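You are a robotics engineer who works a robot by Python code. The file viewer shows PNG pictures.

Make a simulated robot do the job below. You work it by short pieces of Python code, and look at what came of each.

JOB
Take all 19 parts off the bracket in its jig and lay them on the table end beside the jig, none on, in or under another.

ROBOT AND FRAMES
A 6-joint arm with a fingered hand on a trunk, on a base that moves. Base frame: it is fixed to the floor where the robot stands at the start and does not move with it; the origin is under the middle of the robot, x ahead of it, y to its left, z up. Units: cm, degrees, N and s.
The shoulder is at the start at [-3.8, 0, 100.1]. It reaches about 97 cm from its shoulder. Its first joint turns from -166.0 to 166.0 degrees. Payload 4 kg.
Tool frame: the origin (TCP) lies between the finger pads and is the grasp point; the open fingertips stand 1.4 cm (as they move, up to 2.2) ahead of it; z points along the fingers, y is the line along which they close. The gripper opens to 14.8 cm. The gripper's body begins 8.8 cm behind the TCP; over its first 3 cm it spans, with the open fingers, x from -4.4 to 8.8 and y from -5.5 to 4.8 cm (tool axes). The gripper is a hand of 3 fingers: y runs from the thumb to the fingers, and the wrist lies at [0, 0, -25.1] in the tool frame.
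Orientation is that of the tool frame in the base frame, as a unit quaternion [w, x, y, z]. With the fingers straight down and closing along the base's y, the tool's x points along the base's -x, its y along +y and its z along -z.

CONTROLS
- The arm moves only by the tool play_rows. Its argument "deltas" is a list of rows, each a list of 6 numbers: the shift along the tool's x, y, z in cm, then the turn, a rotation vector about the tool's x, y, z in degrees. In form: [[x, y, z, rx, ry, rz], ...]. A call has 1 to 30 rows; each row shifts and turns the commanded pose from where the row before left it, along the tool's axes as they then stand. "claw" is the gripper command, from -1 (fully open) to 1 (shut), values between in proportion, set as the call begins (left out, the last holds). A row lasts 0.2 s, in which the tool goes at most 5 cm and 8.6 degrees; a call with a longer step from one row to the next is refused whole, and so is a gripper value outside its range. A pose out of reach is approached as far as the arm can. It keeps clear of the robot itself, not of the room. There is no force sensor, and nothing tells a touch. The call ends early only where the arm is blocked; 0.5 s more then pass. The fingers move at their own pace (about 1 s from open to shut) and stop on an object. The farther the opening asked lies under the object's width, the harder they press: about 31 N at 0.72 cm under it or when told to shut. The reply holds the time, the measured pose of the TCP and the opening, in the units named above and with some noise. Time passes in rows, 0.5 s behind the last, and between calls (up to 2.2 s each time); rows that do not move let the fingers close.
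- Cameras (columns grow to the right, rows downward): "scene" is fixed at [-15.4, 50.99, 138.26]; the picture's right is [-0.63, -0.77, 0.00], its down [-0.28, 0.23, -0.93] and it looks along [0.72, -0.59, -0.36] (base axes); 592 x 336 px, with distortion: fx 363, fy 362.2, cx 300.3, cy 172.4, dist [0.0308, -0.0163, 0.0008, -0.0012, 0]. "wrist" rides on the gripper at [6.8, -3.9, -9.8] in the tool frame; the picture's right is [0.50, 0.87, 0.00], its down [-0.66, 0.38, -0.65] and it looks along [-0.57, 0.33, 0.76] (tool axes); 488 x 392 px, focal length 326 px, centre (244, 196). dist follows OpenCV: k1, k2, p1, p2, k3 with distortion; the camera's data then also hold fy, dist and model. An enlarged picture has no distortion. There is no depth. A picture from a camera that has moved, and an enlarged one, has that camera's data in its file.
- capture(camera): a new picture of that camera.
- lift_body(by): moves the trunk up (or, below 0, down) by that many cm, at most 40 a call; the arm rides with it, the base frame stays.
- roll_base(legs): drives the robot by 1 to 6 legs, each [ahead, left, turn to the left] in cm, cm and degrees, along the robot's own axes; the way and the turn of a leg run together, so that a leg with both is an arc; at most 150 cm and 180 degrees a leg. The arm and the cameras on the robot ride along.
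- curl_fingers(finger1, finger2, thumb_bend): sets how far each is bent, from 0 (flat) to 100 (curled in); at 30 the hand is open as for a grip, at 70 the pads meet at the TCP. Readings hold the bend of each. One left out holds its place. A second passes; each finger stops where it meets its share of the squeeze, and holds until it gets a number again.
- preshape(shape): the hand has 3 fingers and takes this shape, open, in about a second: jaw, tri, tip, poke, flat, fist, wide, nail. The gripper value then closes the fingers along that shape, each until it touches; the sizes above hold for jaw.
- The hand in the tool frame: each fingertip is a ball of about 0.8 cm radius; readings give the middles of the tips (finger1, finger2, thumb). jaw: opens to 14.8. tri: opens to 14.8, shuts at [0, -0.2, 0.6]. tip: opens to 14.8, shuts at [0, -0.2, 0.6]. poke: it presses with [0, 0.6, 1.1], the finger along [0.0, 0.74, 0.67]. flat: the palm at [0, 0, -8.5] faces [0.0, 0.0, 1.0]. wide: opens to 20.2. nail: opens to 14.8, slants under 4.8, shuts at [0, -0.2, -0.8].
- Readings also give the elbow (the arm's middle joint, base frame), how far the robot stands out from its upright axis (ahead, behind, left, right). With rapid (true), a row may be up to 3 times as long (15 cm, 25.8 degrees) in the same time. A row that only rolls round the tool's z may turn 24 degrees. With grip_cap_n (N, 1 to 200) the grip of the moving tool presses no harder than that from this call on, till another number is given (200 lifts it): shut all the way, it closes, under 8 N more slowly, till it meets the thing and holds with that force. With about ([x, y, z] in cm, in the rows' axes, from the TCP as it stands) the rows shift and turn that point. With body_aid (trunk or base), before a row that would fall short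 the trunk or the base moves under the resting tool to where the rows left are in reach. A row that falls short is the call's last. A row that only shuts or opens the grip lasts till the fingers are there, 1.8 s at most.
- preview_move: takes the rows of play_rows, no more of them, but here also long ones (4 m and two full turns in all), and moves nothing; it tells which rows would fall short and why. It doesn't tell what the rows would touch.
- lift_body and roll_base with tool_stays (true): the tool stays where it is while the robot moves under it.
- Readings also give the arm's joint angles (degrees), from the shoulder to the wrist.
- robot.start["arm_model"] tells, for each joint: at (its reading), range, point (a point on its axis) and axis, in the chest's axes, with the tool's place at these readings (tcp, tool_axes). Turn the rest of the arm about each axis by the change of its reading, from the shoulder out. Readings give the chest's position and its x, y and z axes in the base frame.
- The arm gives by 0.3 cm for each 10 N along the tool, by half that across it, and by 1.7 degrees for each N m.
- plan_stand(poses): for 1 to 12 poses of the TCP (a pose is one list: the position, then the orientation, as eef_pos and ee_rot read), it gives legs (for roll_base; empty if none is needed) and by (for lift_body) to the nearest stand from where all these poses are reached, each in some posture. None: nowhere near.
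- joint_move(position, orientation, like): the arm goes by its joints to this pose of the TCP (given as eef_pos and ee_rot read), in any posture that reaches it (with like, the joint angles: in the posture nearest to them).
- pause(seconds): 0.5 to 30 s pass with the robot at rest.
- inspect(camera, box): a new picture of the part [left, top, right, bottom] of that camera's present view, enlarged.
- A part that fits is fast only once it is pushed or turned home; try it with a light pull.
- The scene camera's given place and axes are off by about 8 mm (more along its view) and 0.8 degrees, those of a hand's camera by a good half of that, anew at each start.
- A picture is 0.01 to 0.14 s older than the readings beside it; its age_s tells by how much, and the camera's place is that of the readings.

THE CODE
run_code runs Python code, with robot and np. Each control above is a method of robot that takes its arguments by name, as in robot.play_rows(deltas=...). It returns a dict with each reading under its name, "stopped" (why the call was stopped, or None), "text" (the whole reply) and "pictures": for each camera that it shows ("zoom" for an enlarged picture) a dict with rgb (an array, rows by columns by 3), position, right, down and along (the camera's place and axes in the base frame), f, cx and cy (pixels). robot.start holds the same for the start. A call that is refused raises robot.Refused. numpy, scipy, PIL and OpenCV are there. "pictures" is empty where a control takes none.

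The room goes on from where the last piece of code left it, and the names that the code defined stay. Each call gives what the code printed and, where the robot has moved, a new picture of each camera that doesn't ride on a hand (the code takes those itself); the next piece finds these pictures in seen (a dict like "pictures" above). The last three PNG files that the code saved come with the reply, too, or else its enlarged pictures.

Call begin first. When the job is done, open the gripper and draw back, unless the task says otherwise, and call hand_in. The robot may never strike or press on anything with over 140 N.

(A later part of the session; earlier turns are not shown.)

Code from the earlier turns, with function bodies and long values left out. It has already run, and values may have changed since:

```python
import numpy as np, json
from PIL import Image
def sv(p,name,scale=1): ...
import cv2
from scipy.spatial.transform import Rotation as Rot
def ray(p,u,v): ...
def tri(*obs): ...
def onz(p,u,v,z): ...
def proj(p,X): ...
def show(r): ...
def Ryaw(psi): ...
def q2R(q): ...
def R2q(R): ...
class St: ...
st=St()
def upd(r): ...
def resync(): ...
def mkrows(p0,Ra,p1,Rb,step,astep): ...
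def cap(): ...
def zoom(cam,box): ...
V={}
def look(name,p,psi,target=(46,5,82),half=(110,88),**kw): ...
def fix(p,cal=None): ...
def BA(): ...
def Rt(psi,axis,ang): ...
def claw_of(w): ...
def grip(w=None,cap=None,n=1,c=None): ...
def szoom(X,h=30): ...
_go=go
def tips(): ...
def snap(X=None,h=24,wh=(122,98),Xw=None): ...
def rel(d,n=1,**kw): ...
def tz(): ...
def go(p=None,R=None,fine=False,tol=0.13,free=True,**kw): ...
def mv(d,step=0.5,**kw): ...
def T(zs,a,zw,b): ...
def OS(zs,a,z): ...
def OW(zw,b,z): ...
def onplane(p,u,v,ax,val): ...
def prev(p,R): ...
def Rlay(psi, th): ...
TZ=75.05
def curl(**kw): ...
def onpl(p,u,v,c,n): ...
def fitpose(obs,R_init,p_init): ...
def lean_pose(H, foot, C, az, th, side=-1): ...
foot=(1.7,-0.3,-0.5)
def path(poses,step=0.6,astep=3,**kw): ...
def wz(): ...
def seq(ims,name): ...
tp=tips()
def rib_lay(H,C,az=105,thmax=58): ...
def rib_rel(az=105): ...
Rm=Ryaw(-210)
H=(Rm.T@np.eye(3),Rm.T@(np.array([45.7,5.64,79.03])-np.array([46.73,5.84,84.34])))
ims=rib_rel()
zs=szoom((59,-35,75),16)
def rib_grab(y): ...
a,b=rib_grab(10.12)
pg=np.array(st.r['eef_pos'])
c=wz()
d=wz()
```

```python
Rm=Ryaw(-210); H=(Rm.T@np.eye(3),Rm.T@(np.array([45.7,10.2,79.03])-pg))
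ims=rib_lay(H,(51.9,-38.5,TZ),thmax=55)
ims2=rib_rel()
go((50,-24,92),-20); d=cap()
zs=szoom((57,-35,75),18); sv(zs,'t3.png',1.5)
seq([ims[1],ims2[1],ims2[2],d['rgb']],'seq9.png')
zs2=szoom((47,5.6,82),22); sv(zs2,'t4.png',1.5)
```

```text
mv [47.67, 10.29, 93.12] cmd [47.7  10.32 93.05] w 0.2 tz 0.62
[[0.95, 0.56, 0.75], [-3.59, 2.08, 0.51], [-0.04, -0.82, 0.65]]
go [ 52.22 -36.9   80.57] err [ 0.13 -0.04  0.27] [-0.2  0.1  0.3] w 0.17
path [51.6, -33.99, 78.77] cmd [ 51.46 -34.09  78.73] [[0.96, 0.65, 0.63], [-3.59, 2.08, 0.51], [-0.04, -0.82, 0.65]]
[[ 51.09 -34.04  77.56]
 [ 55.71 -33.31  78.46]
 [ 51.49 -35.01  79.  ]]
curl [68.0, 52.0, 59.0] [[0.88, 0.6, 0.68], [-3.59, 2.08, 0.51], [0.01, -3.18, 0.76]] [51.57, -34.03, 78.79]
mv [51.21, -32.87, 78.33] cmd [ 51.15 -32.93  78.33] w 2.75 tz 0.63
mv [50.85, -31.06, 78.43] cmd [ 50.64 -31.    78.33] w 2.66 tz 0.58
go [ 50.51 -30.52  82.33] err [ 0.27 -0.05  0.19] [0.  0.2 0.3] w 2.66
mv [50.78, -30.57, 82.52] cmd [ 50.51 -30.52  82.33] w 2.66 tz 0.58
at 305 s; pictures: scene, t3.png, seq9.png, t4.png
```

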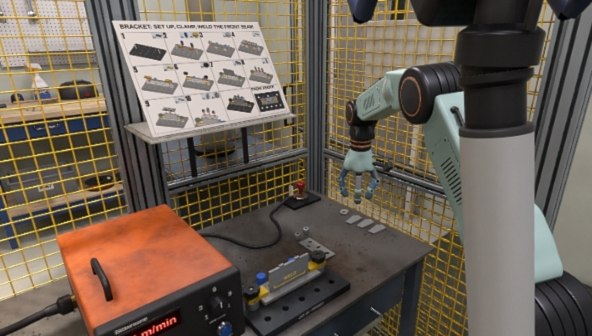

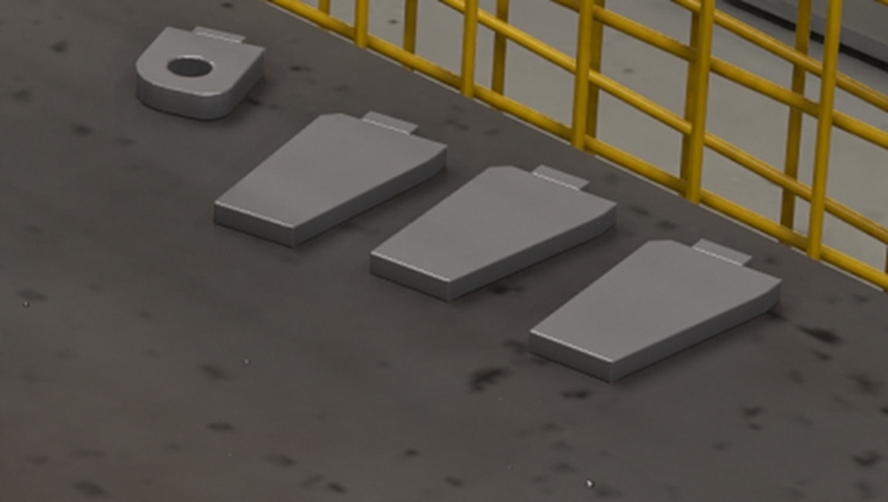

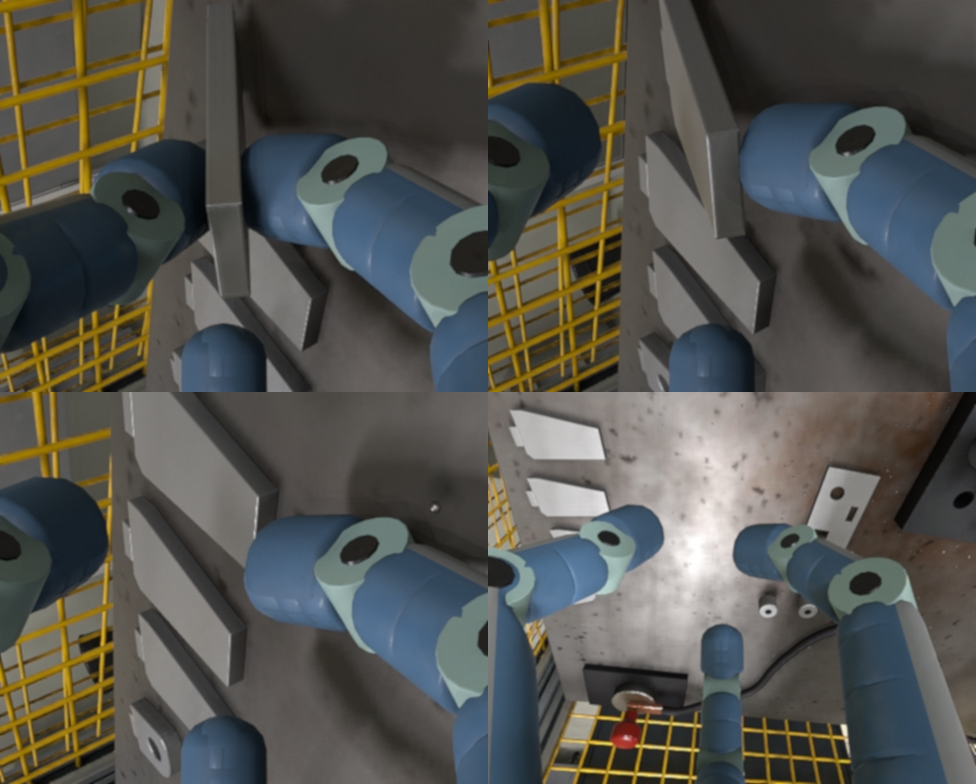

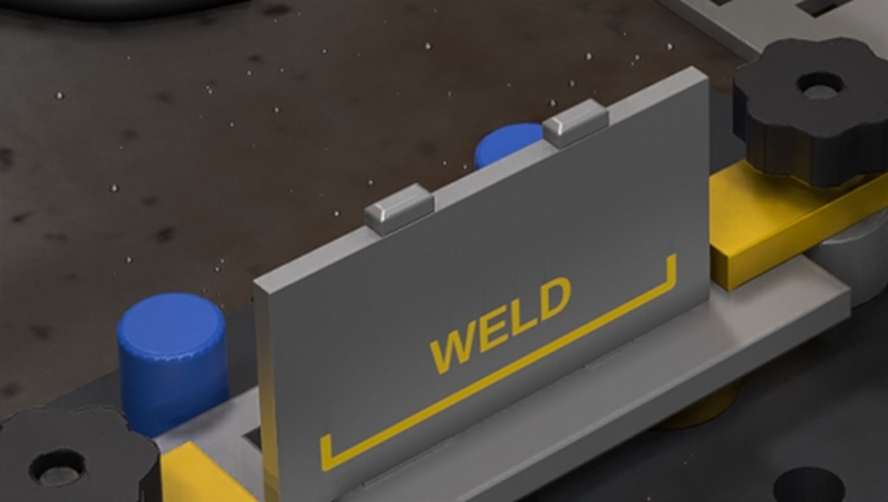

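```python
grip(3.2)
go((47,0,93),-90)
go((45.7,5.6,88),-90,fine=True,step=2)
go((45.7,5.6,84.5),-90,fine=True,step=0.8); print(tips())
grip(c=1,cap=20,n=2); print(tips()); pg=np.array(st.r['eef_pos'])
a=wz()
mv((0,0,0.8),0.2); print(st.r['fingertips']); b=wz()
mv((0,0,1.5),0.4); print(st.r['fingertips'])
zs,zw=snap((45.4,5.6,84),h=24,wh=(244,196))
```

```text
grip 2.98 [71.0, 68.0, 63.0] [[0.82, 0.53, 0.06], [-1.3, 0.63, 0.15], [0.08, -1.46, 0.18]] [50.08, -24.12, 92.05]
[[46.89  7.69 83.9 ]
 [46.88  3.71 83.86]
 [43.37  5.66 83.96]]
grip 0.43 [70.0, 71.0, 68.0] [[0.59, 0.57, 0.51], [-0.56, 0.45, 0.44], [0.04, -1.12, 0.57]] [45.69, 5.71, 84.5]
[[46.26  6.3  83.99]
 [46.14  5.15 84.06]
 [44.57  5.75 83.93]]
mv [45.65, 5.59, 85.55] cmd [45.7  5.6 85.3] w 0.47 tz 0.48
[[0.55, 0.56, 0.42], [-0.56, 0.45, 0.44], [0.04, -1.12, 0.57]]
mv [45.67, 5.69, 87.06] cmd [45.7  5.6 86.8] w 0.47 tz 0.48
[[0.55, 0.56, 0.42], [-0.56, 0.45, 0.44], [0.04, -1.12, 0.57]]
snap 20 [45.67, 5.69, 87.06] 0.47
at 317 s; pictures: scene, s20.png, w20.png
```

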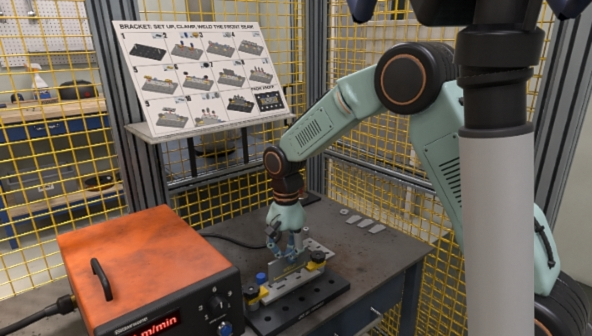

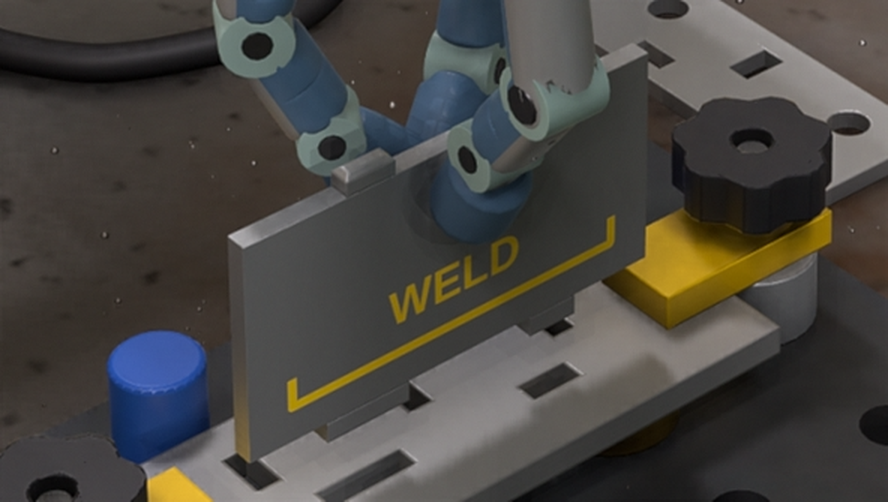

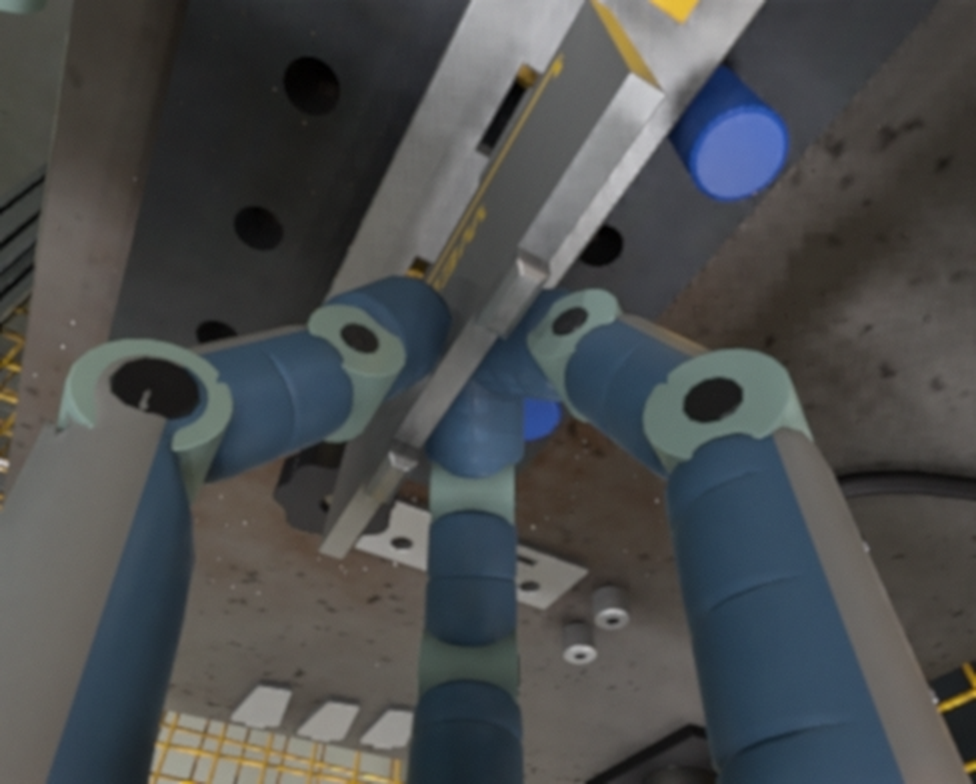

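```python
S=lambda m,a:(zs,m,(a[0]/1.5,a[1]/1.5)); W=lambda m,b:(zw,m,(b[0]/2,b[1]/2))
obs=[S((-6,-.3,6.05),(243,248)),S((-6,.3,6.05),(228,236)),S((-6,-.3,0),(250,462)),S((6,-.3,6.05),(648,53)),S((6,-.3,0),(645,256)),W((-6,.3,6.05),(664,93)),W((-6,-.3,6.05),(631,73)),W((6,-.3,6.05),(321,551)),W((6,.3,6.05),(341,558))]
Rp,pp=fitpose(obs,Rot.from_euler('z',-90,degrees=True).as_matrix(),[45.4,5.6,81.5]); print(Rp.round(3),pp.round(2))
Rm=q2R(st.r['ee_rot']); pm=np.array(st.r['eef_pos']); H=(Rm.T@Rp,Rm.T@(pp-pm))
foot=(0,0.3,-0.5); C=(59.5,-29.8,TZ); az=96
mv((0,0,6),1.2)
go((53,-20,92),-30,step=2.5,astep=6)
p1,R1=lean_pose(H,foot,C,az,12,side=1); print(p1)
go(p1+[0,0,2.5],R1,step=1.5,astep=5,fine=True); print(st.r['fingertips'])
zs,zw=snap(st.p+[0,0,-4],h=20,wh=(244,196))
```

```text
fit rms 1.13
[[ 0.009  0.999 -0.046]
 [-1.     0.009  0.005]
 [ 0.005  0.046  0.999]] [45.73  5.44 81.26]
mv [45.91, 5.65, 92.9] cmd [45.7  5.6 92.8] w 0.47 tz 0.48
[ 59.15586242 -28.60979654  81.23107844]
[[0.55, 0.56, 0.42], [-0.56, 0.45, 0.44], [0.04, -1.12, 0.57]]
snap 21 [59.18, -28.69, 83.81] 0.47
at 324 s; pictures: scene, s21.png, w21.png
```

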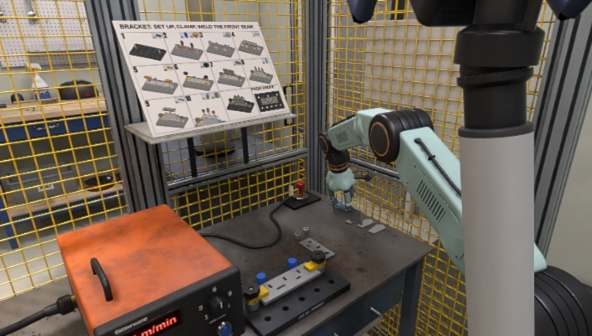

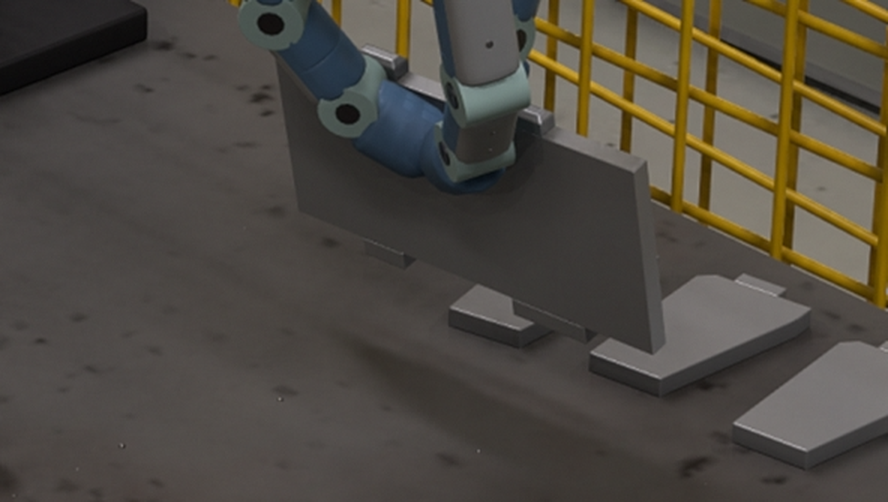

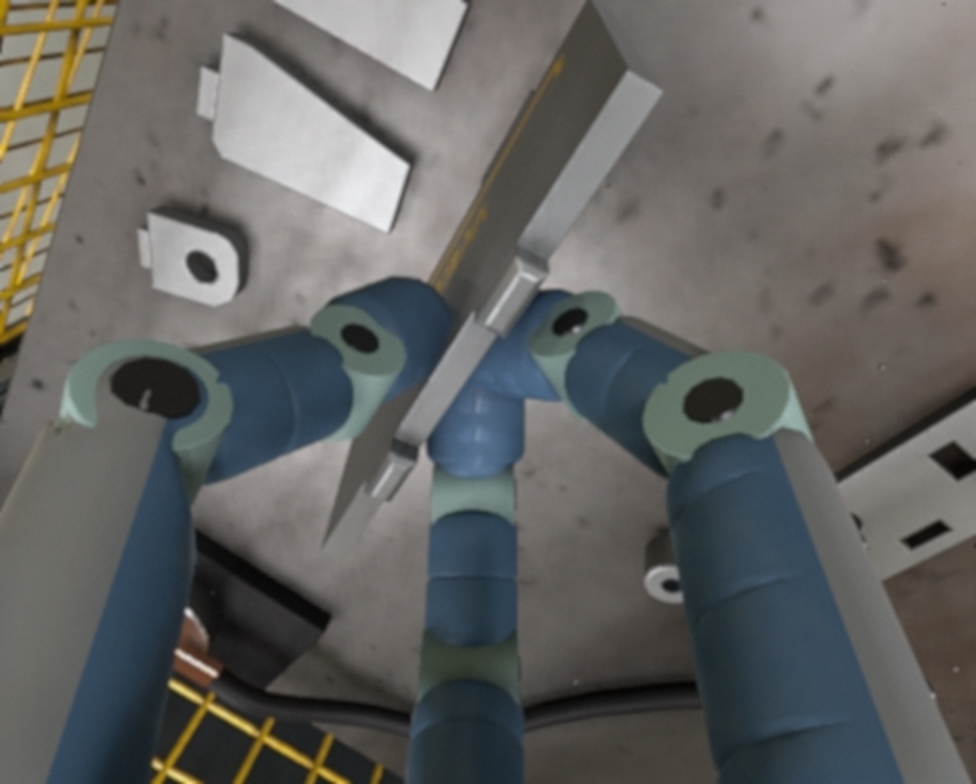

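```python
print([OW(zw,b,75.65) for b in [(411,165),(389,232),(433,89),(467,2)]])
C=(59.5,-29.6,TZ)
p1,R1=lean_pose(H,foot,C,az,12,side=1)
go(p1,R1,step=0.5,free=False); print(st.r['eef_pos'])
path([lean_pose(H,foot,C,az,t,side=1) for t in np.linspace(15,58,15)],astep=3.5); a=cap()['rgb']
print(tips(),st.r['joint angles'])
curl(finger1=68,finger2=68,thumb_bend=58); b=cap()['rgb']
u=np.array([np.cos(np.radians(az)),np.sin(np.radians(az)),0])
mv(u*0.9+[0,0,-0.8],0.2); c=cap()['rgb']
seq([a,b,c],'seq10.png'); print(tips())
```

```text
[array([ 59.99, -32.47,  75.65]), array([ 62.15, -31.95,  75.65]), array([ 57.89, -33.05,  75.65]), array([ 55.66, -33.45,  75.65])]
[59.17, -28.55, 81.38]
path [58.82, -24.22, 78.44] cmd [ 58.73 -24.36  78.47] [[0.55, 0.56, 0.42], [-0.53, 0.6, 0.5], [0.04, -1.12, 0.57]]
[[ 58.29 -24.36  77.74]
 [ 59.37 -24.31  77.68]
 [ 58.87 -25.27  79.13]] [2.4, 50.6, 0.0, 76.9, -74.7, 62.8, -46.3]
curl [67.0, 67.0, 58.0] [[1.19, 0.51, 0.71], [-1.26, 0.49, 0.59], [0.02, -3.11, 0.62]] [58.82, -24.24, 78.46]
mv [58.77, -23.3, 77.74] cmd [ 58.64 -23.46  77.67] w 2.2 tz 0.6
[[ 57.71 -23.73  77.12]
 [ 59.9  -23.55  77.17]
 [ 58.93 -25.35  80.15]]
at 332 s; pictures: scene, seq10.png
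```

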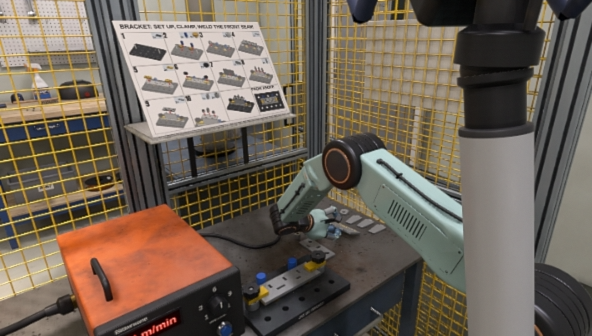

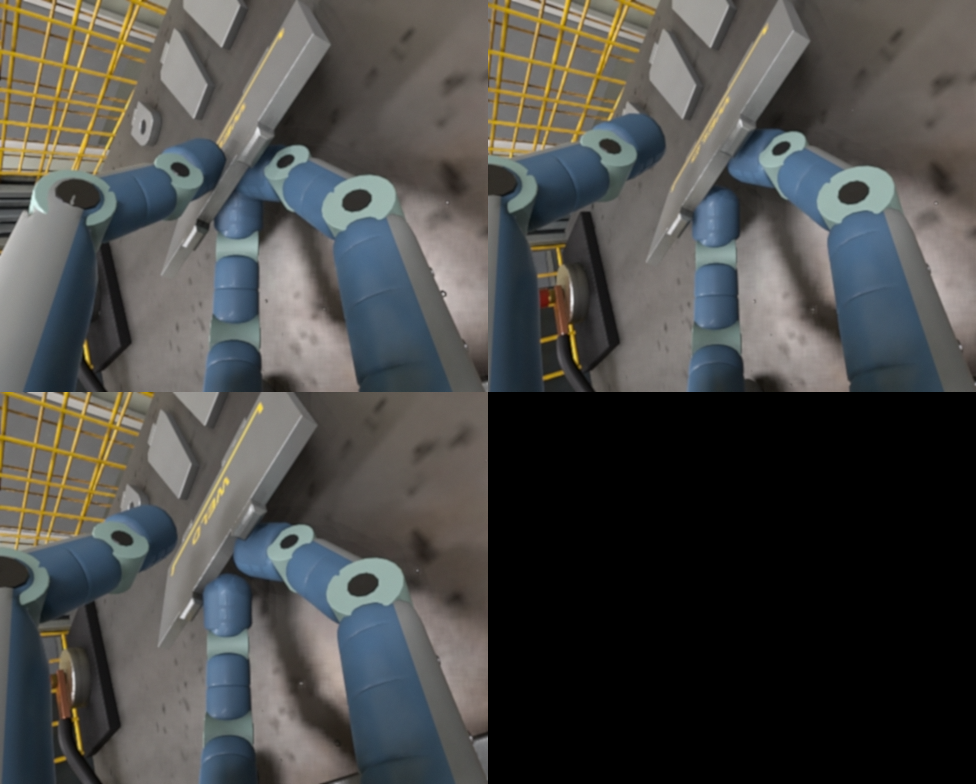

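```python
mv(u*0.5+[0,0,-0.6],0.2); a=cap()['rgb']
mv(u*1.6,0.2); b=cap()['rgb']
mv(u*0.2+[0,0,5],1.0)
go((50,-20,92),0); c=cap()['rgb']
seq([a,b,c],'seq11.png')
zs=szoom((59,-26,75),24); sv(zs,'t5.png',1.5)
grip(7.0,n=2)
go((46.35,-4.9,89),0,fine=True); upd(robot.pause(seconds=0.5))
zw=zoom('wrist',[100,0,388,230]); sv(zw,'k1.png',2)
```

```text
mv [58.83, -22.87, 77.18] cmd [ 58.58 -22.97  77.07] w 2.17 tz 0.61
mv [58.59, -21.33, 77.22] cmd [ 58.42 -21.37  77.07] w 2.39 tz 0.6
mv [58.59, -21.01, 82.18] cmd [ 58.4  -21.18  82.07] w 2.39 tz 0.6
grip 6.91 [51.0, 51.0, 51.0] [[3.64, 2.1, 0.58], [-3.77, 2.07, 0.62], [0.0, -4.28, 0.54]] [50.07, -19.76, 92.01]
at 342 s; pictures: scene, seq11.png, t5.png, k1.png
```

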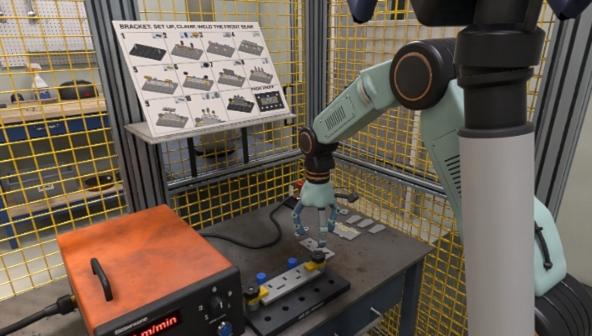

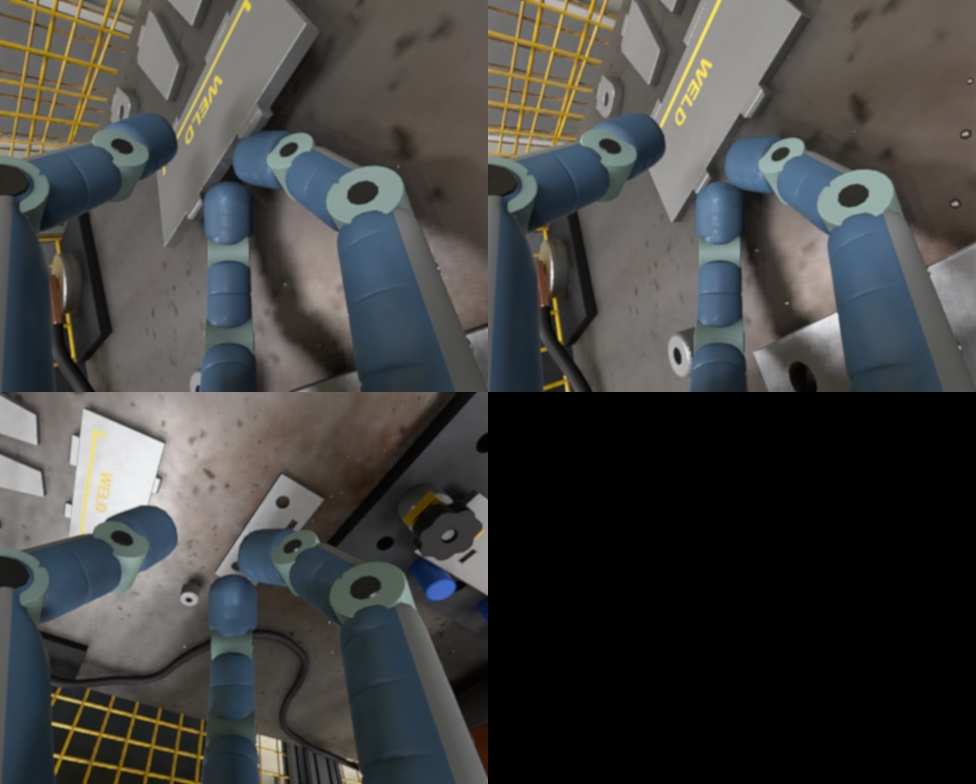

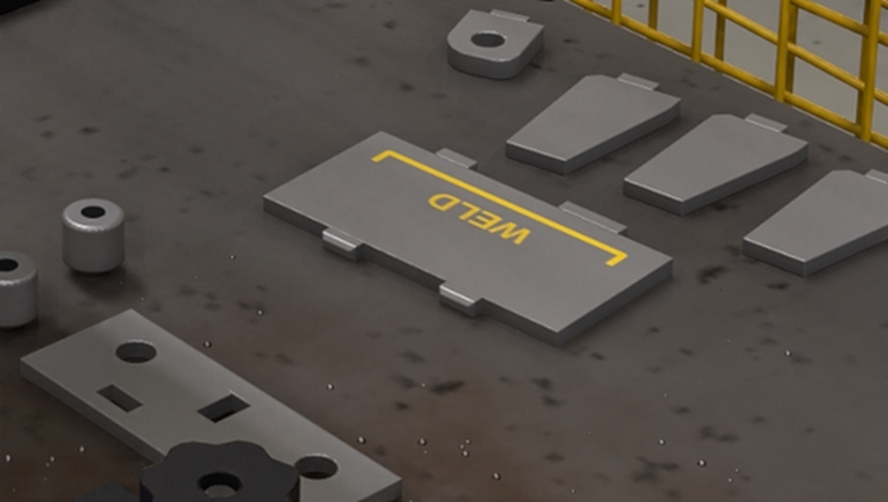

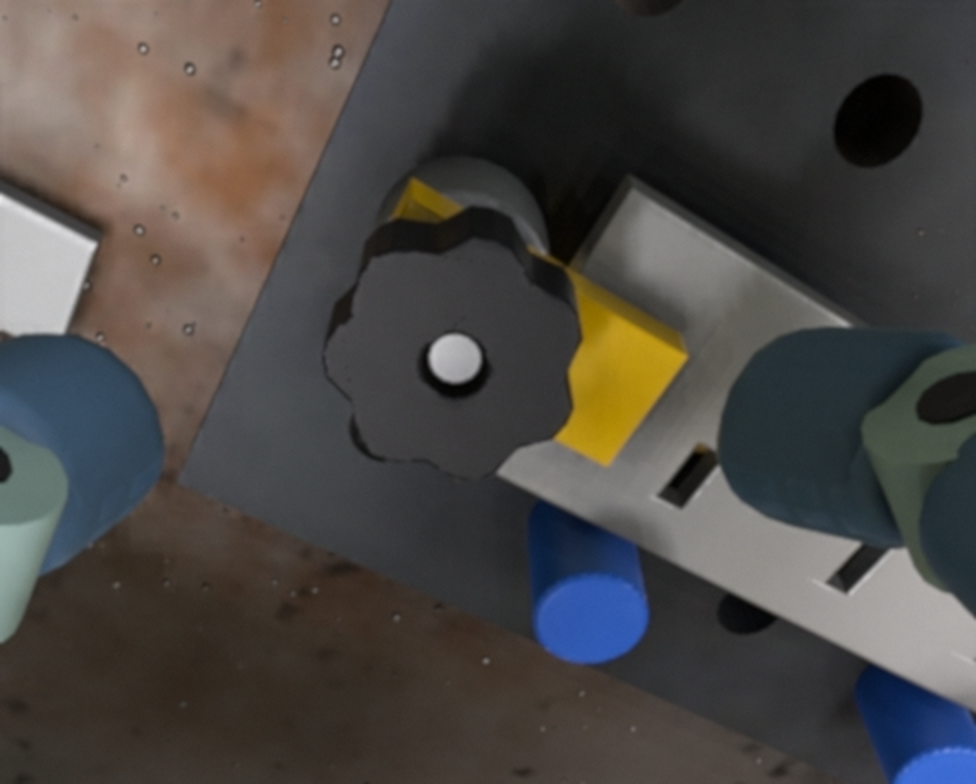

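```python
print(OW(zw,(455,358),82.1),OW(zw,(455,365),82.4),OW(zw,(324,352),82.4),OW(zw,(582,345),82.4))
grip(6.2)
go((46.38,-4.9,82.15),0,fine=True,step=1.0); print(tips())
grip(c=1,cap=12,n=2); print(tips()); pg=np.array(st.r['eef_pos'])
a=szoom((46.35,-4.9,81),12)['rgb']
mv((0,0,0.3),0.1); print(tips())
mv((0,0,0.3),0.1); print(tips())
b=szoom((46.35,-4.9,81),12)['rgb']
seq([a,b],'seq12.png')
```

```text
[46.27 -4.87 82.1 ] [46.25 -4.87 82.4 ] [47.07 -6.75 82.4 ] [44.98 -3.32 82.4 ]
grip 6.23 [54.0, 54.0, 53.0] [[3.32, 1.87, 0.58], [-3.37, 1.92, 0.59], [-0.06, -3.89, 0.55]] [46.42, -4.84, 88.92]
[[42.86 -2.94 81.54]
 [49.59 -2.96 81.58]
 [46.32 -8.83 81.59]]
grip 3.56 [61.0, 60.0, 60.0] [[2.09, 1.24, 0.56], [-2.17, 1.28, 0.54], [-0.06, -2.35, 0.43]] [46.26, -4.93, 82.11]
[[44.17 -3.69 81.56]
 [48.43 -3.65 81.57]
 [46.32 -7.28 81.68]]
go [46.38 -4.9  82.45] err [-0.11 -0.01 -0.3 ] [-0.2  0.  -0.1] w 3.57
mv [46.27, -4.91, 82.15] cmd [46.38 -4.9  82.45] w 3.57 tz 0.54
[[44.18 -3.67 81.59]
 [48.44 -3.64 81.6 ]
 [46.27 -7.4  81.63]]
go [46.38 -4.9  82.75] err [-0.07  0.07 -0.39] [-0.2  0.3 -0.2] w 3.51
mv [46.31, -4.83, 82.36] cmd [46.38 -4.9  82.75] w 3.51 tz 0.53
[[44.22 -3.58 81.81]
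 [48.48 -3.56 81.8 ]
 [46.26 -7.29 81.89]]
at 351 s; pictures: scene, seq12.png
```

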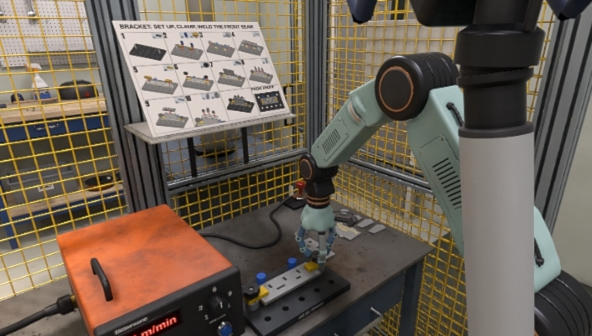

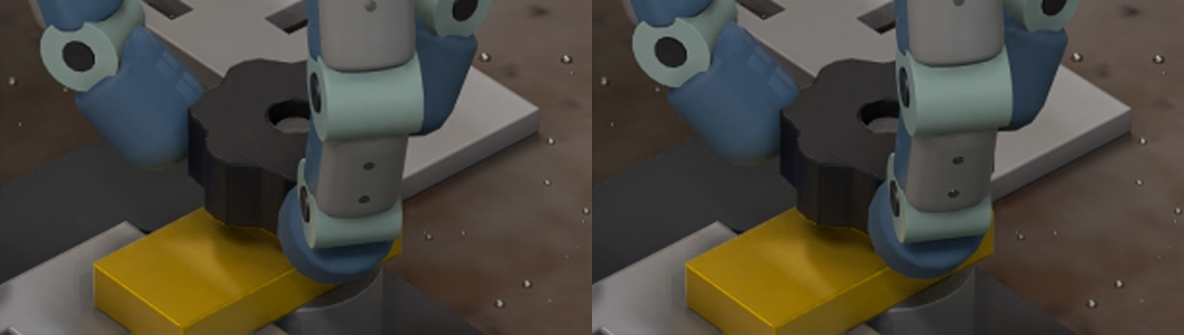

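```python
grip(6.0,n=2)
KR=np.array([46.3,-4.88])
go((*KR,82.15),-60,fine=True,astep=8)
k0=szoom((46.35,-4.9,81),12)['rgb']; a=wz()
grip(c=1,cap=20,n=2); print(tips()); b=wz()
def turn(deg,dz=0,astep=8):
    n=int(np.ceil(abs(deg)/astep))
    rows=[[0,0,-dz/n,0,0,-deg/n]]*n
    for i in range(0,n,30):
        r=upd(robot.play_rows(deltas=rows[i:i+30]))
        if r['stopped']: print('STOPPED',r['text']); resync(); raise RuntimeError('stopped')
    st.R=Rot.from_euler('z',deg,degrees=True).as_matrix()@st.R; st.p=st.p+[0,0,dz]
    ea=np.degrees(Rot.from_matrix(q2R(r['ee_rot'])@st.R.T).as_rotvec())
    print('turn',deg,r['eef_pos'],'cmd',st.p.round(2),'aerr',ea.round(1),r['fingertips'],'j7',r['joint angles'][6])
turn(30,astep=4); c=wz()
turn(60,astep=5); d=wz()
k1=szoom((46.35,-4.9,81),12)['rgb']
seq([a,b,c,d],'seq13.png'); seq([k0,k1],'seq14.png')
```

```text
grip 6.04 [54.0, 54.0, 54.0] [[3.28, 1.88, 0.59], [-3.25, 1.82, 0.56], [0.04, -3.77, 0.57]] [46.41, -5.0, 82.73]
grip 3.52 [61.0, 62.0, 61.0] [[2.24, 1.16, 0.45], [-2.1, 1.1, 0.54], [-0.01, -2.35, 0.45]] [46.27, -4.94, 82.17]
[[46.15 -2.42 81.71]
 [48.27 -6.21 81.63]
 [44.24 -6.13 81.73]]
turn 30 [46.26, -4.9, 82.21] cmd [46.3  -4.88 82.15] aerr [-0.1 -0.2 -0.1] [[2.19, 1.37, 0.53], [-2.07, 1.2, 0.46], [0.01, -2.3, 0.5]] j7 -66.6
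turn 60 [46.36, -4.99, 82.26] cmd [46.3  -4.88 82.15] aerr [-0.2 -0.4  0.1] [[2.12, 1.27, 0.38], [-2.07, 1.2, 0.46], [0.01, -2.3, 0.5]] j7 -126.9
at 361 s; pictures: scene, seq13.png, seq14.png
```

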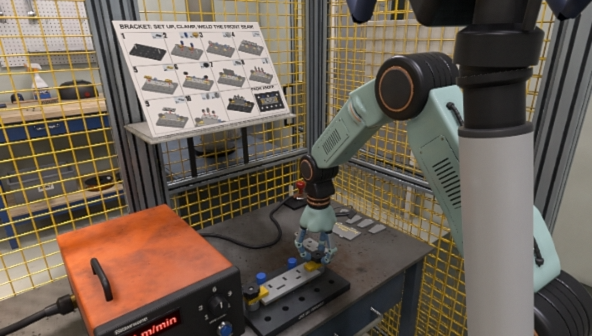

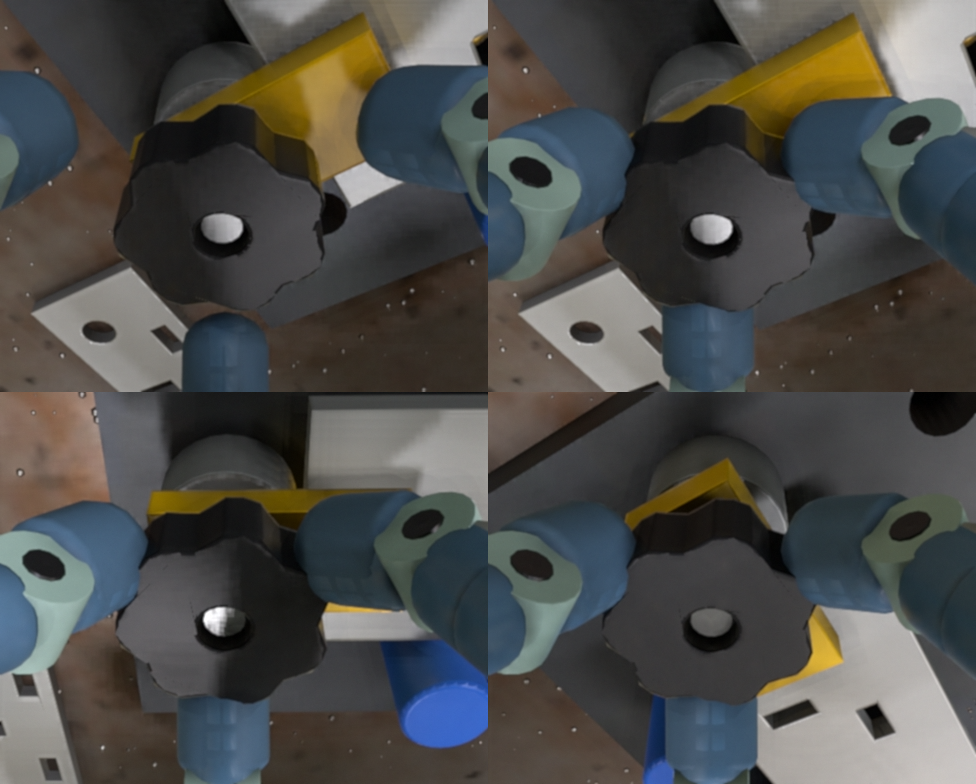

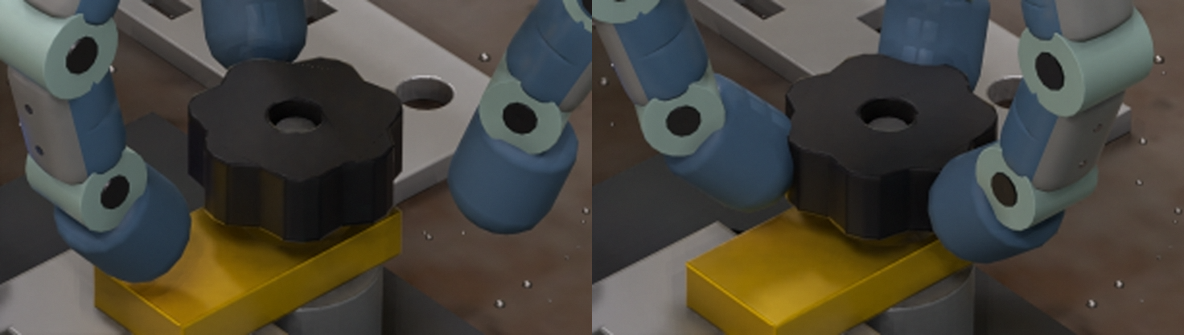

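```python
def kz(X): return szoom(X,12)['rgb']
turn(30,astep=8)
grip(5.8,n=2)
turn(-300,astep=20)
go((*KR,82.2),-240,fine=True)
k2=kz((46.35,-4.9,81))
grip(c=1,cap=15,n=2)
turn(300,dz=0.15,astep=12)
mv((0,0,0.25),0.12)
k3=kz((46.35,-4.9,81))
seq([k0,k1,k2,k3],'seq15.png')
```

```text
turn 30 [46.39, -4.95, 82.29] cmd [46.3  -4.88 82.15] aerr [-0.4  0.   0. ] [[2.12, 1.27, 0.38], [-2.07, 1.31, 0.52], [0.01, -2.3, 0.5]] j7 -156.4
grip 5.96 [55.0, 54.0, 54.0] [[3.2, 1.74, 0.44], [-3.25, 1.91, 0.67], [-0.04, -3.69, 0.38]] [46.29, -4.97, 82.18]
turn -300 [46.33, -5.02, 82.2] cmd [46.3  -4.88 82.15] aerr [-0.2  0.3 -0. ] [[3.2, 1.74, 0.44], [-3.25, 1.91, 0.67], [-0.04, -3.69, 0.38]] j7 143.2
grip 3.73 [61.0, 62.0, 60.0] [[2.19, 1.2, 0.52], [-1.97, 1.16, 0.53], [-0.06, -2.61, 0.51]] [46.24, -4.92, 82.19]
turn 300 [46.25, -4.81, 82.47] cmd [46.3  -4.88 82.35] aerr [-0.2 -0.4  0.2] [[2.11, 1.29, 0.53], [-1.97, 1.16, 0.53], [-0.01, -2.5, 0.49]] j7 -157.0
mv [46.24, -4.8, 82.52] cmd [46.3  -4.88 82.6 ] w 3.61 tz 0.54
at 377 s; pictures: scene, seq15.png
```

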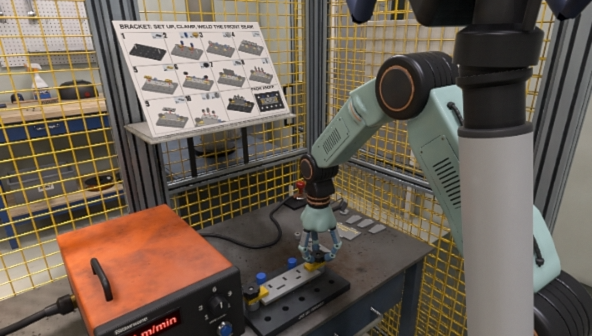

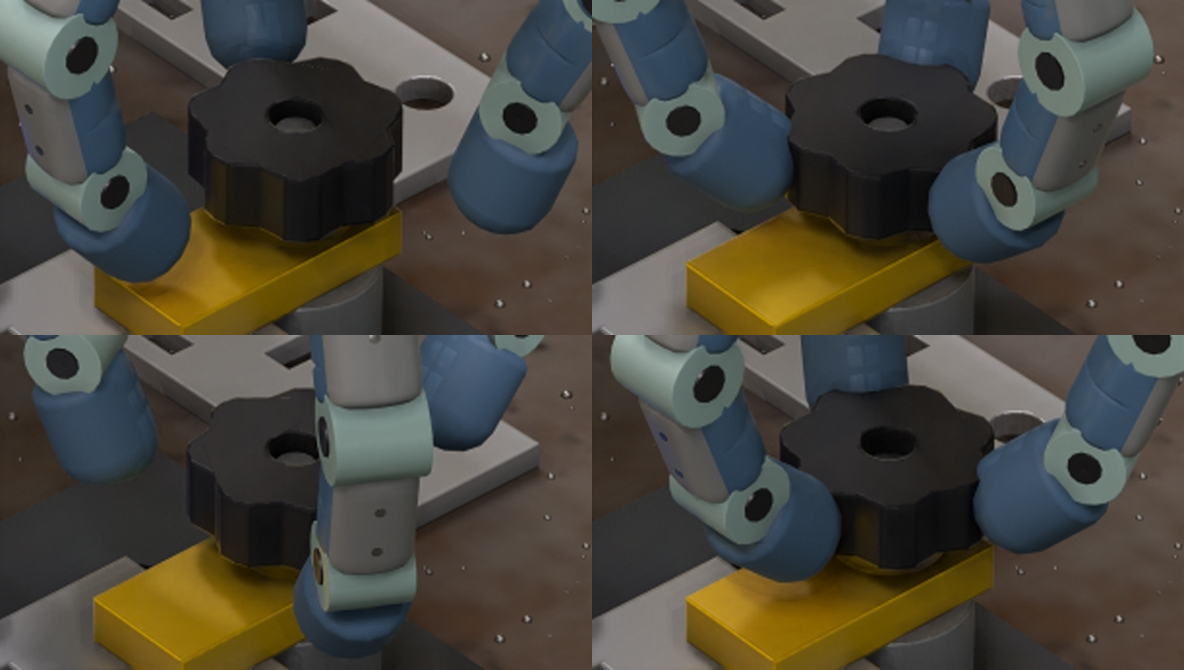

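```python
PITCH=0.15; turned=420
def stroke(K,turned,pull=0.3):
    z=82.15+PITCH*turned/360
    r=upd(robot.play_rows(deltas=[[0]*6]*2,claw=claw_of(5.8)))
    n=15; upd(robot.play_rows(deltas=[[0,0,0,0,0,20]]*n)); st.R=Rot.from_euler('z',-300,degrees=True).as_matrix()@st.R
    go((*K,z),-240,fine=True)
    upd(robot.play_rows(deltas=[[0]*6]*2,claw=1,grip_cap_n=15))
    z0=st.r['eef_pos'][2]
    turn(300,dz=PITCH*300/360+0.1,astep=15)
    r=_go(st.p+[0,0,pull],st.R,step=0.15); print('  z0',z0,'after pull',r['eef_pos'][2],'cmd',st.p[2].round(2))
    return turned+300
ims=[]
for i in range(2):
    turned=stroke(KR,turned); ims.append(kz((46.35,-4.9,81)))
seq([k0,k3]+ims,'seq16.png'); print(turned)
```

```text
turn 300 [46.46, -4.89, 82.48] cmd [46.3  -4.88 82.55] aerr [-0.2  0.  -0.1] [[2.19, 1.2, 0.51], [-2.03, 1.32, 0.56], [0.0, -2.4, 0.56]] j7 -156.6
go [46.3  -4.88 82.85] err [-0.08 -0.19 -0.28] [-0.1  0.1  0.1] w 3.54
  z0 82.33 after pull 82.57 cmd 82.85
turn 300 [46.35, -4.92, 82.77] cmd [46.3  -4.88 82.68] aerr [0.  0.2 0.4] [[2.05, 1.31, 0.53], [-2.11, 1.24, 0.51], [0.02, -2.43, 0.51]] j7 -157.3
  z0 82.46 after pull 82.81 cmd 82.98
1020
at 404 s; pictures: scene, seq16.png
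```

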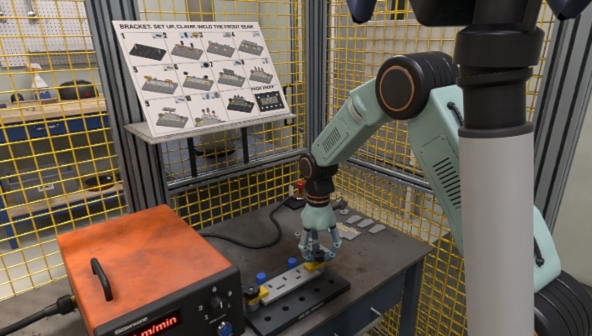

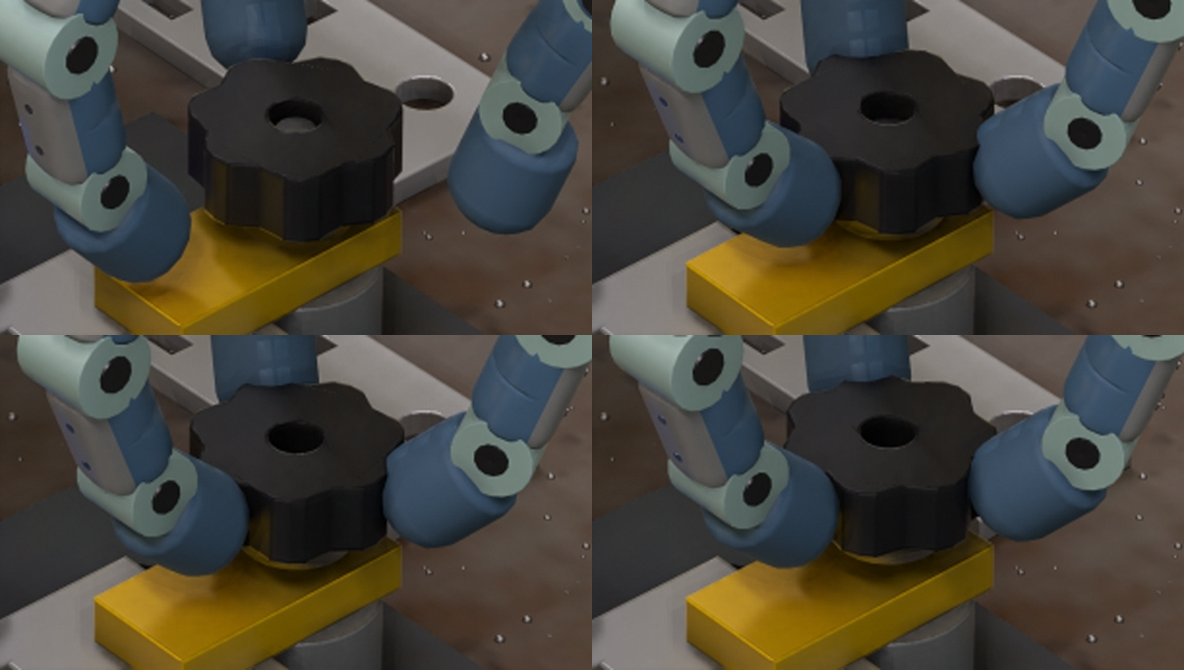

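```python
def hole_y(im,x0=295,yexp=100):
    g=cv2.GaussianBlur(im.astype(np.float32).mean(2),(0,0),1.5)
    k=np.zeros((49,75),np.float32); cv2.ellipse(k,(37,24),(34,21),0,0,360,1,-1); inner=np.zeros_like(k); cv2.ellipse(inner,(37,24),(26,15),0,0,360,1,-1)
    ring=k-inner; ker=ring/ring.sum()-inner/inner.sum()
    f=cv2.filter2D(g,-1,ker); y0=max(24,int(yexp-35)); sub=f[y0:int(yexp+20),x0-12:x0+13]
    j,i=np.unravel_index(sub.argmax(),sub.shape); return y0+j,x0-12+i,round(float(sub.max()),1)
print([hole_y(i) for i in [k0,k3]+ims])
KX=(46.35,-4.9,81.8)
last=hole_y(kz(KX),yexp=125); print(last); ims=[]
for i in range(6):
    turned=stroke(KR,turned); im=kz(KX); ims.append(im); h=hole_y(im,yexp=last[0]-5); print(turned,h)
    d=last[0]-h[0]; last=h
    if d>9 or d<2: break
seq(ims[-4:],'seq17.png')
```

```text
[(np.int64(111), np.int64(292), 18.4), (np.int64(107), np.int64(294), 23.6), (np.int64(102), np.int64(294), 25.4), (np.int64(96), np.int64(294), 25.4)]
(np.int64(138), np.int64(294), 25.8)
turn 300 [46.4, -4.9, 82.58] cmd [46.3  -4.88 82.8 ] aerr [-0.2 -0.1 -0.1] [[2.2, 1.21, 0.58], [-2.03, 1.21, 0.51], [-0.07, -2.45, 0.66]] j7 -156.7
  z0 82.41 after pull 83.07 cmd 83.1
1320 (np.int64(113), np.int64(296), 26.6)
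at 419 s; pictures: scene, seq17.png
```

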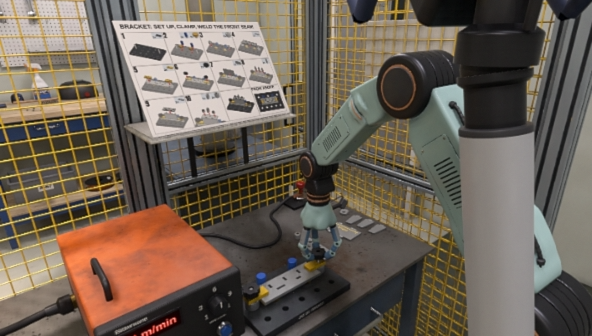

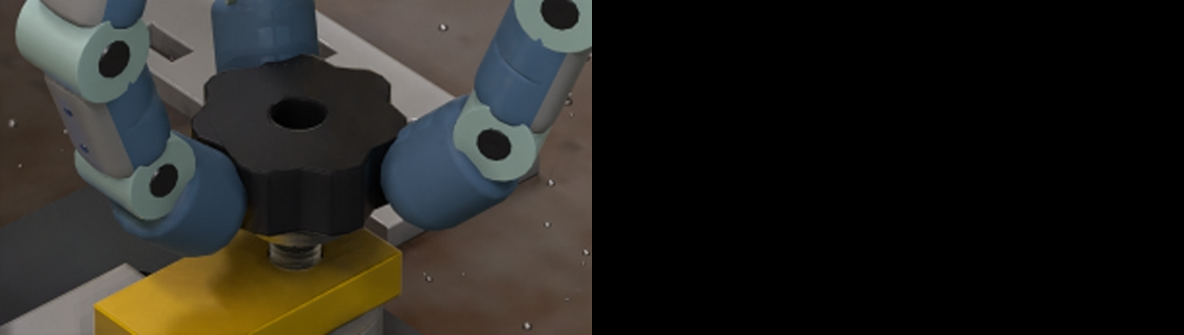

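```python
mv((0,0,0.8),0.2); mv((0,0,1.2),0.3); a=kz((46.35,-4.9,83))
mv((0,0,3),1)
print(st.r['fingertips'])
go((58.8,-19,84),30,astep=8)
go((59,-19,79.5),30,fine=True,step=1.5); upd(robot.pause(seconds=0.5))
zs,zw=snap((59,-19,76.5),h=18,wh=(244,196)); Image.fromarray(a).save('k4.png')
```

```text
mv [46.29, -4.84, 83.71] cmd [46.3  -4.88 83.9 ] w 3.47 tz 0.52
mv [46.38, -4.98, 84.9] cmd [46.3  -4.88 85.1 ] w 3.47 tz 0.52
mv [46.22, -4.91, 88.07] cmd [46.3  -4.88 88.1 ] w 3.47 tz 0.52
[[2.2, 1.21, 0.58], [-2.03, 1.21, 0.51], [0.05, -2.41, 0.46]]
snap 22 [59.06, -18.91, 79.56] 3.47
at 426 s; pictures: scene, s22.png, w22.png, k4.png
```

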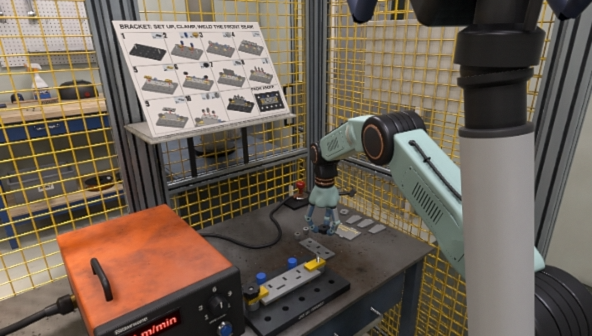

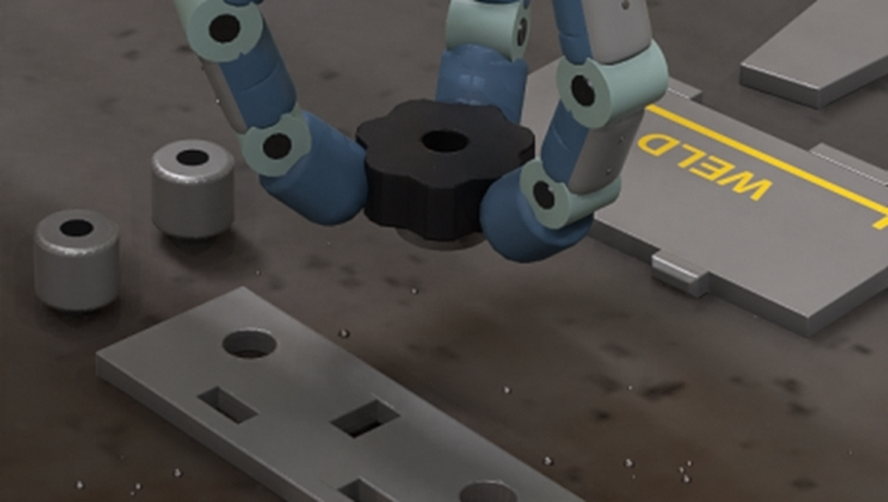

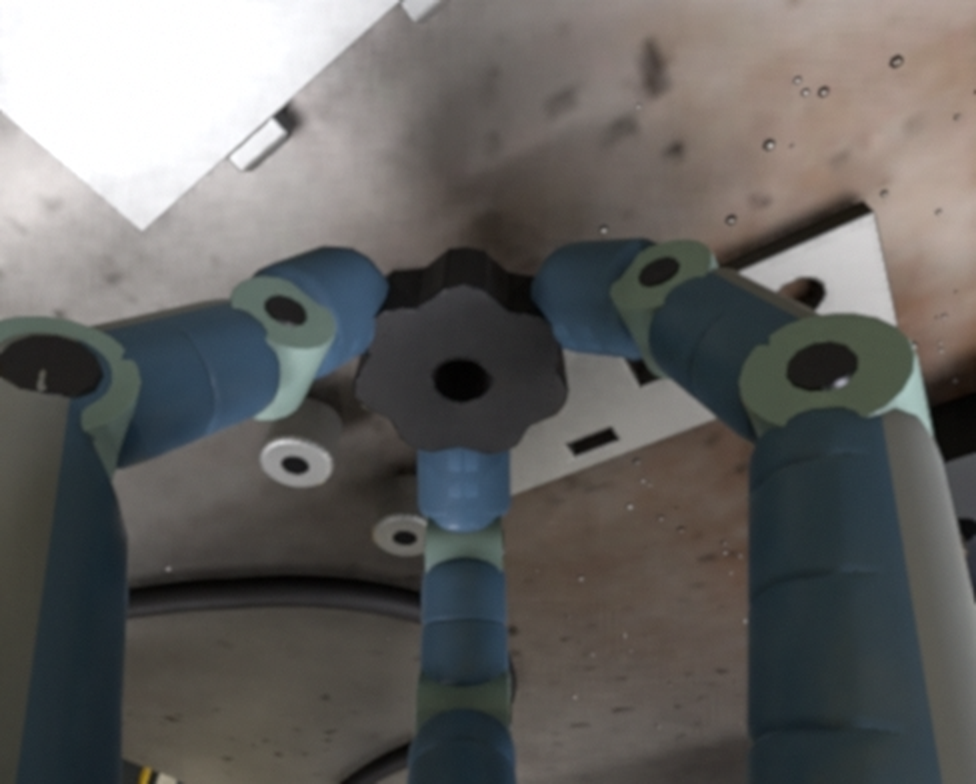

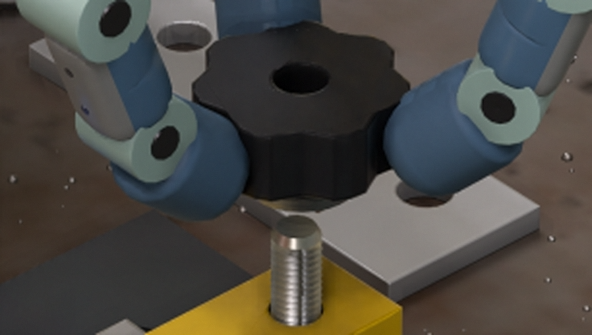

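```python
print(OW(zw,(143,231),75.65),OW(zw,(240,171),75.65),OW(zw,(872,210),75.65),OS(zs,(243,287),75.65),OS(zs,(808,320),75.65))
go((60.2,-18.8,78),30,fine=True,step=1)
go((60.2,-18.8,77.1),30,step=0.3,free=False); print(st.r['eef_pos'])
grip(5.2,n=2)
mv((0,0,6),1.5)
zs=szoom((60,-19,76),16); sv(zs,'t6.png',1.5)
go((46.3,6,92),0)
go((46.3,11,90),0,fine=True); upd(robot.pause(seconds=0.5))
zw=cap(); sv(zw,'wl1.png',2); V['wl1']=zw
go((40,10,96),30,fine=True); upd(robot.pause(seconds=0.5))
zw2=cap(); sv(zw2,'wl2.png',2); V['wl2']=zw2
```

```text
[ 64.83 -23.52  75.65] [ 61.93 -23.44  75.65] [ 50.41 -15.7   75.65] [ 62.32 -15.56  75.65] [ 52.88 -24.52  75.65]
[60.32, -18.82, 76.93]
grip 5.3 [56.0, 56.0, 56.0] [[2.87, 1.77, 0.62], [-2.85, 1.68, 0.58], [-0.03, -3.41, 0.53]] [60.17, -18.83, 77.12]
mv [60.33, -19.04, 83.0] cmd [ 60.2 -18.8  83.1] w 5.31 tz 0.58
at 439 s; pictures: scene, t6.png, wl1.png, wl2.png
```

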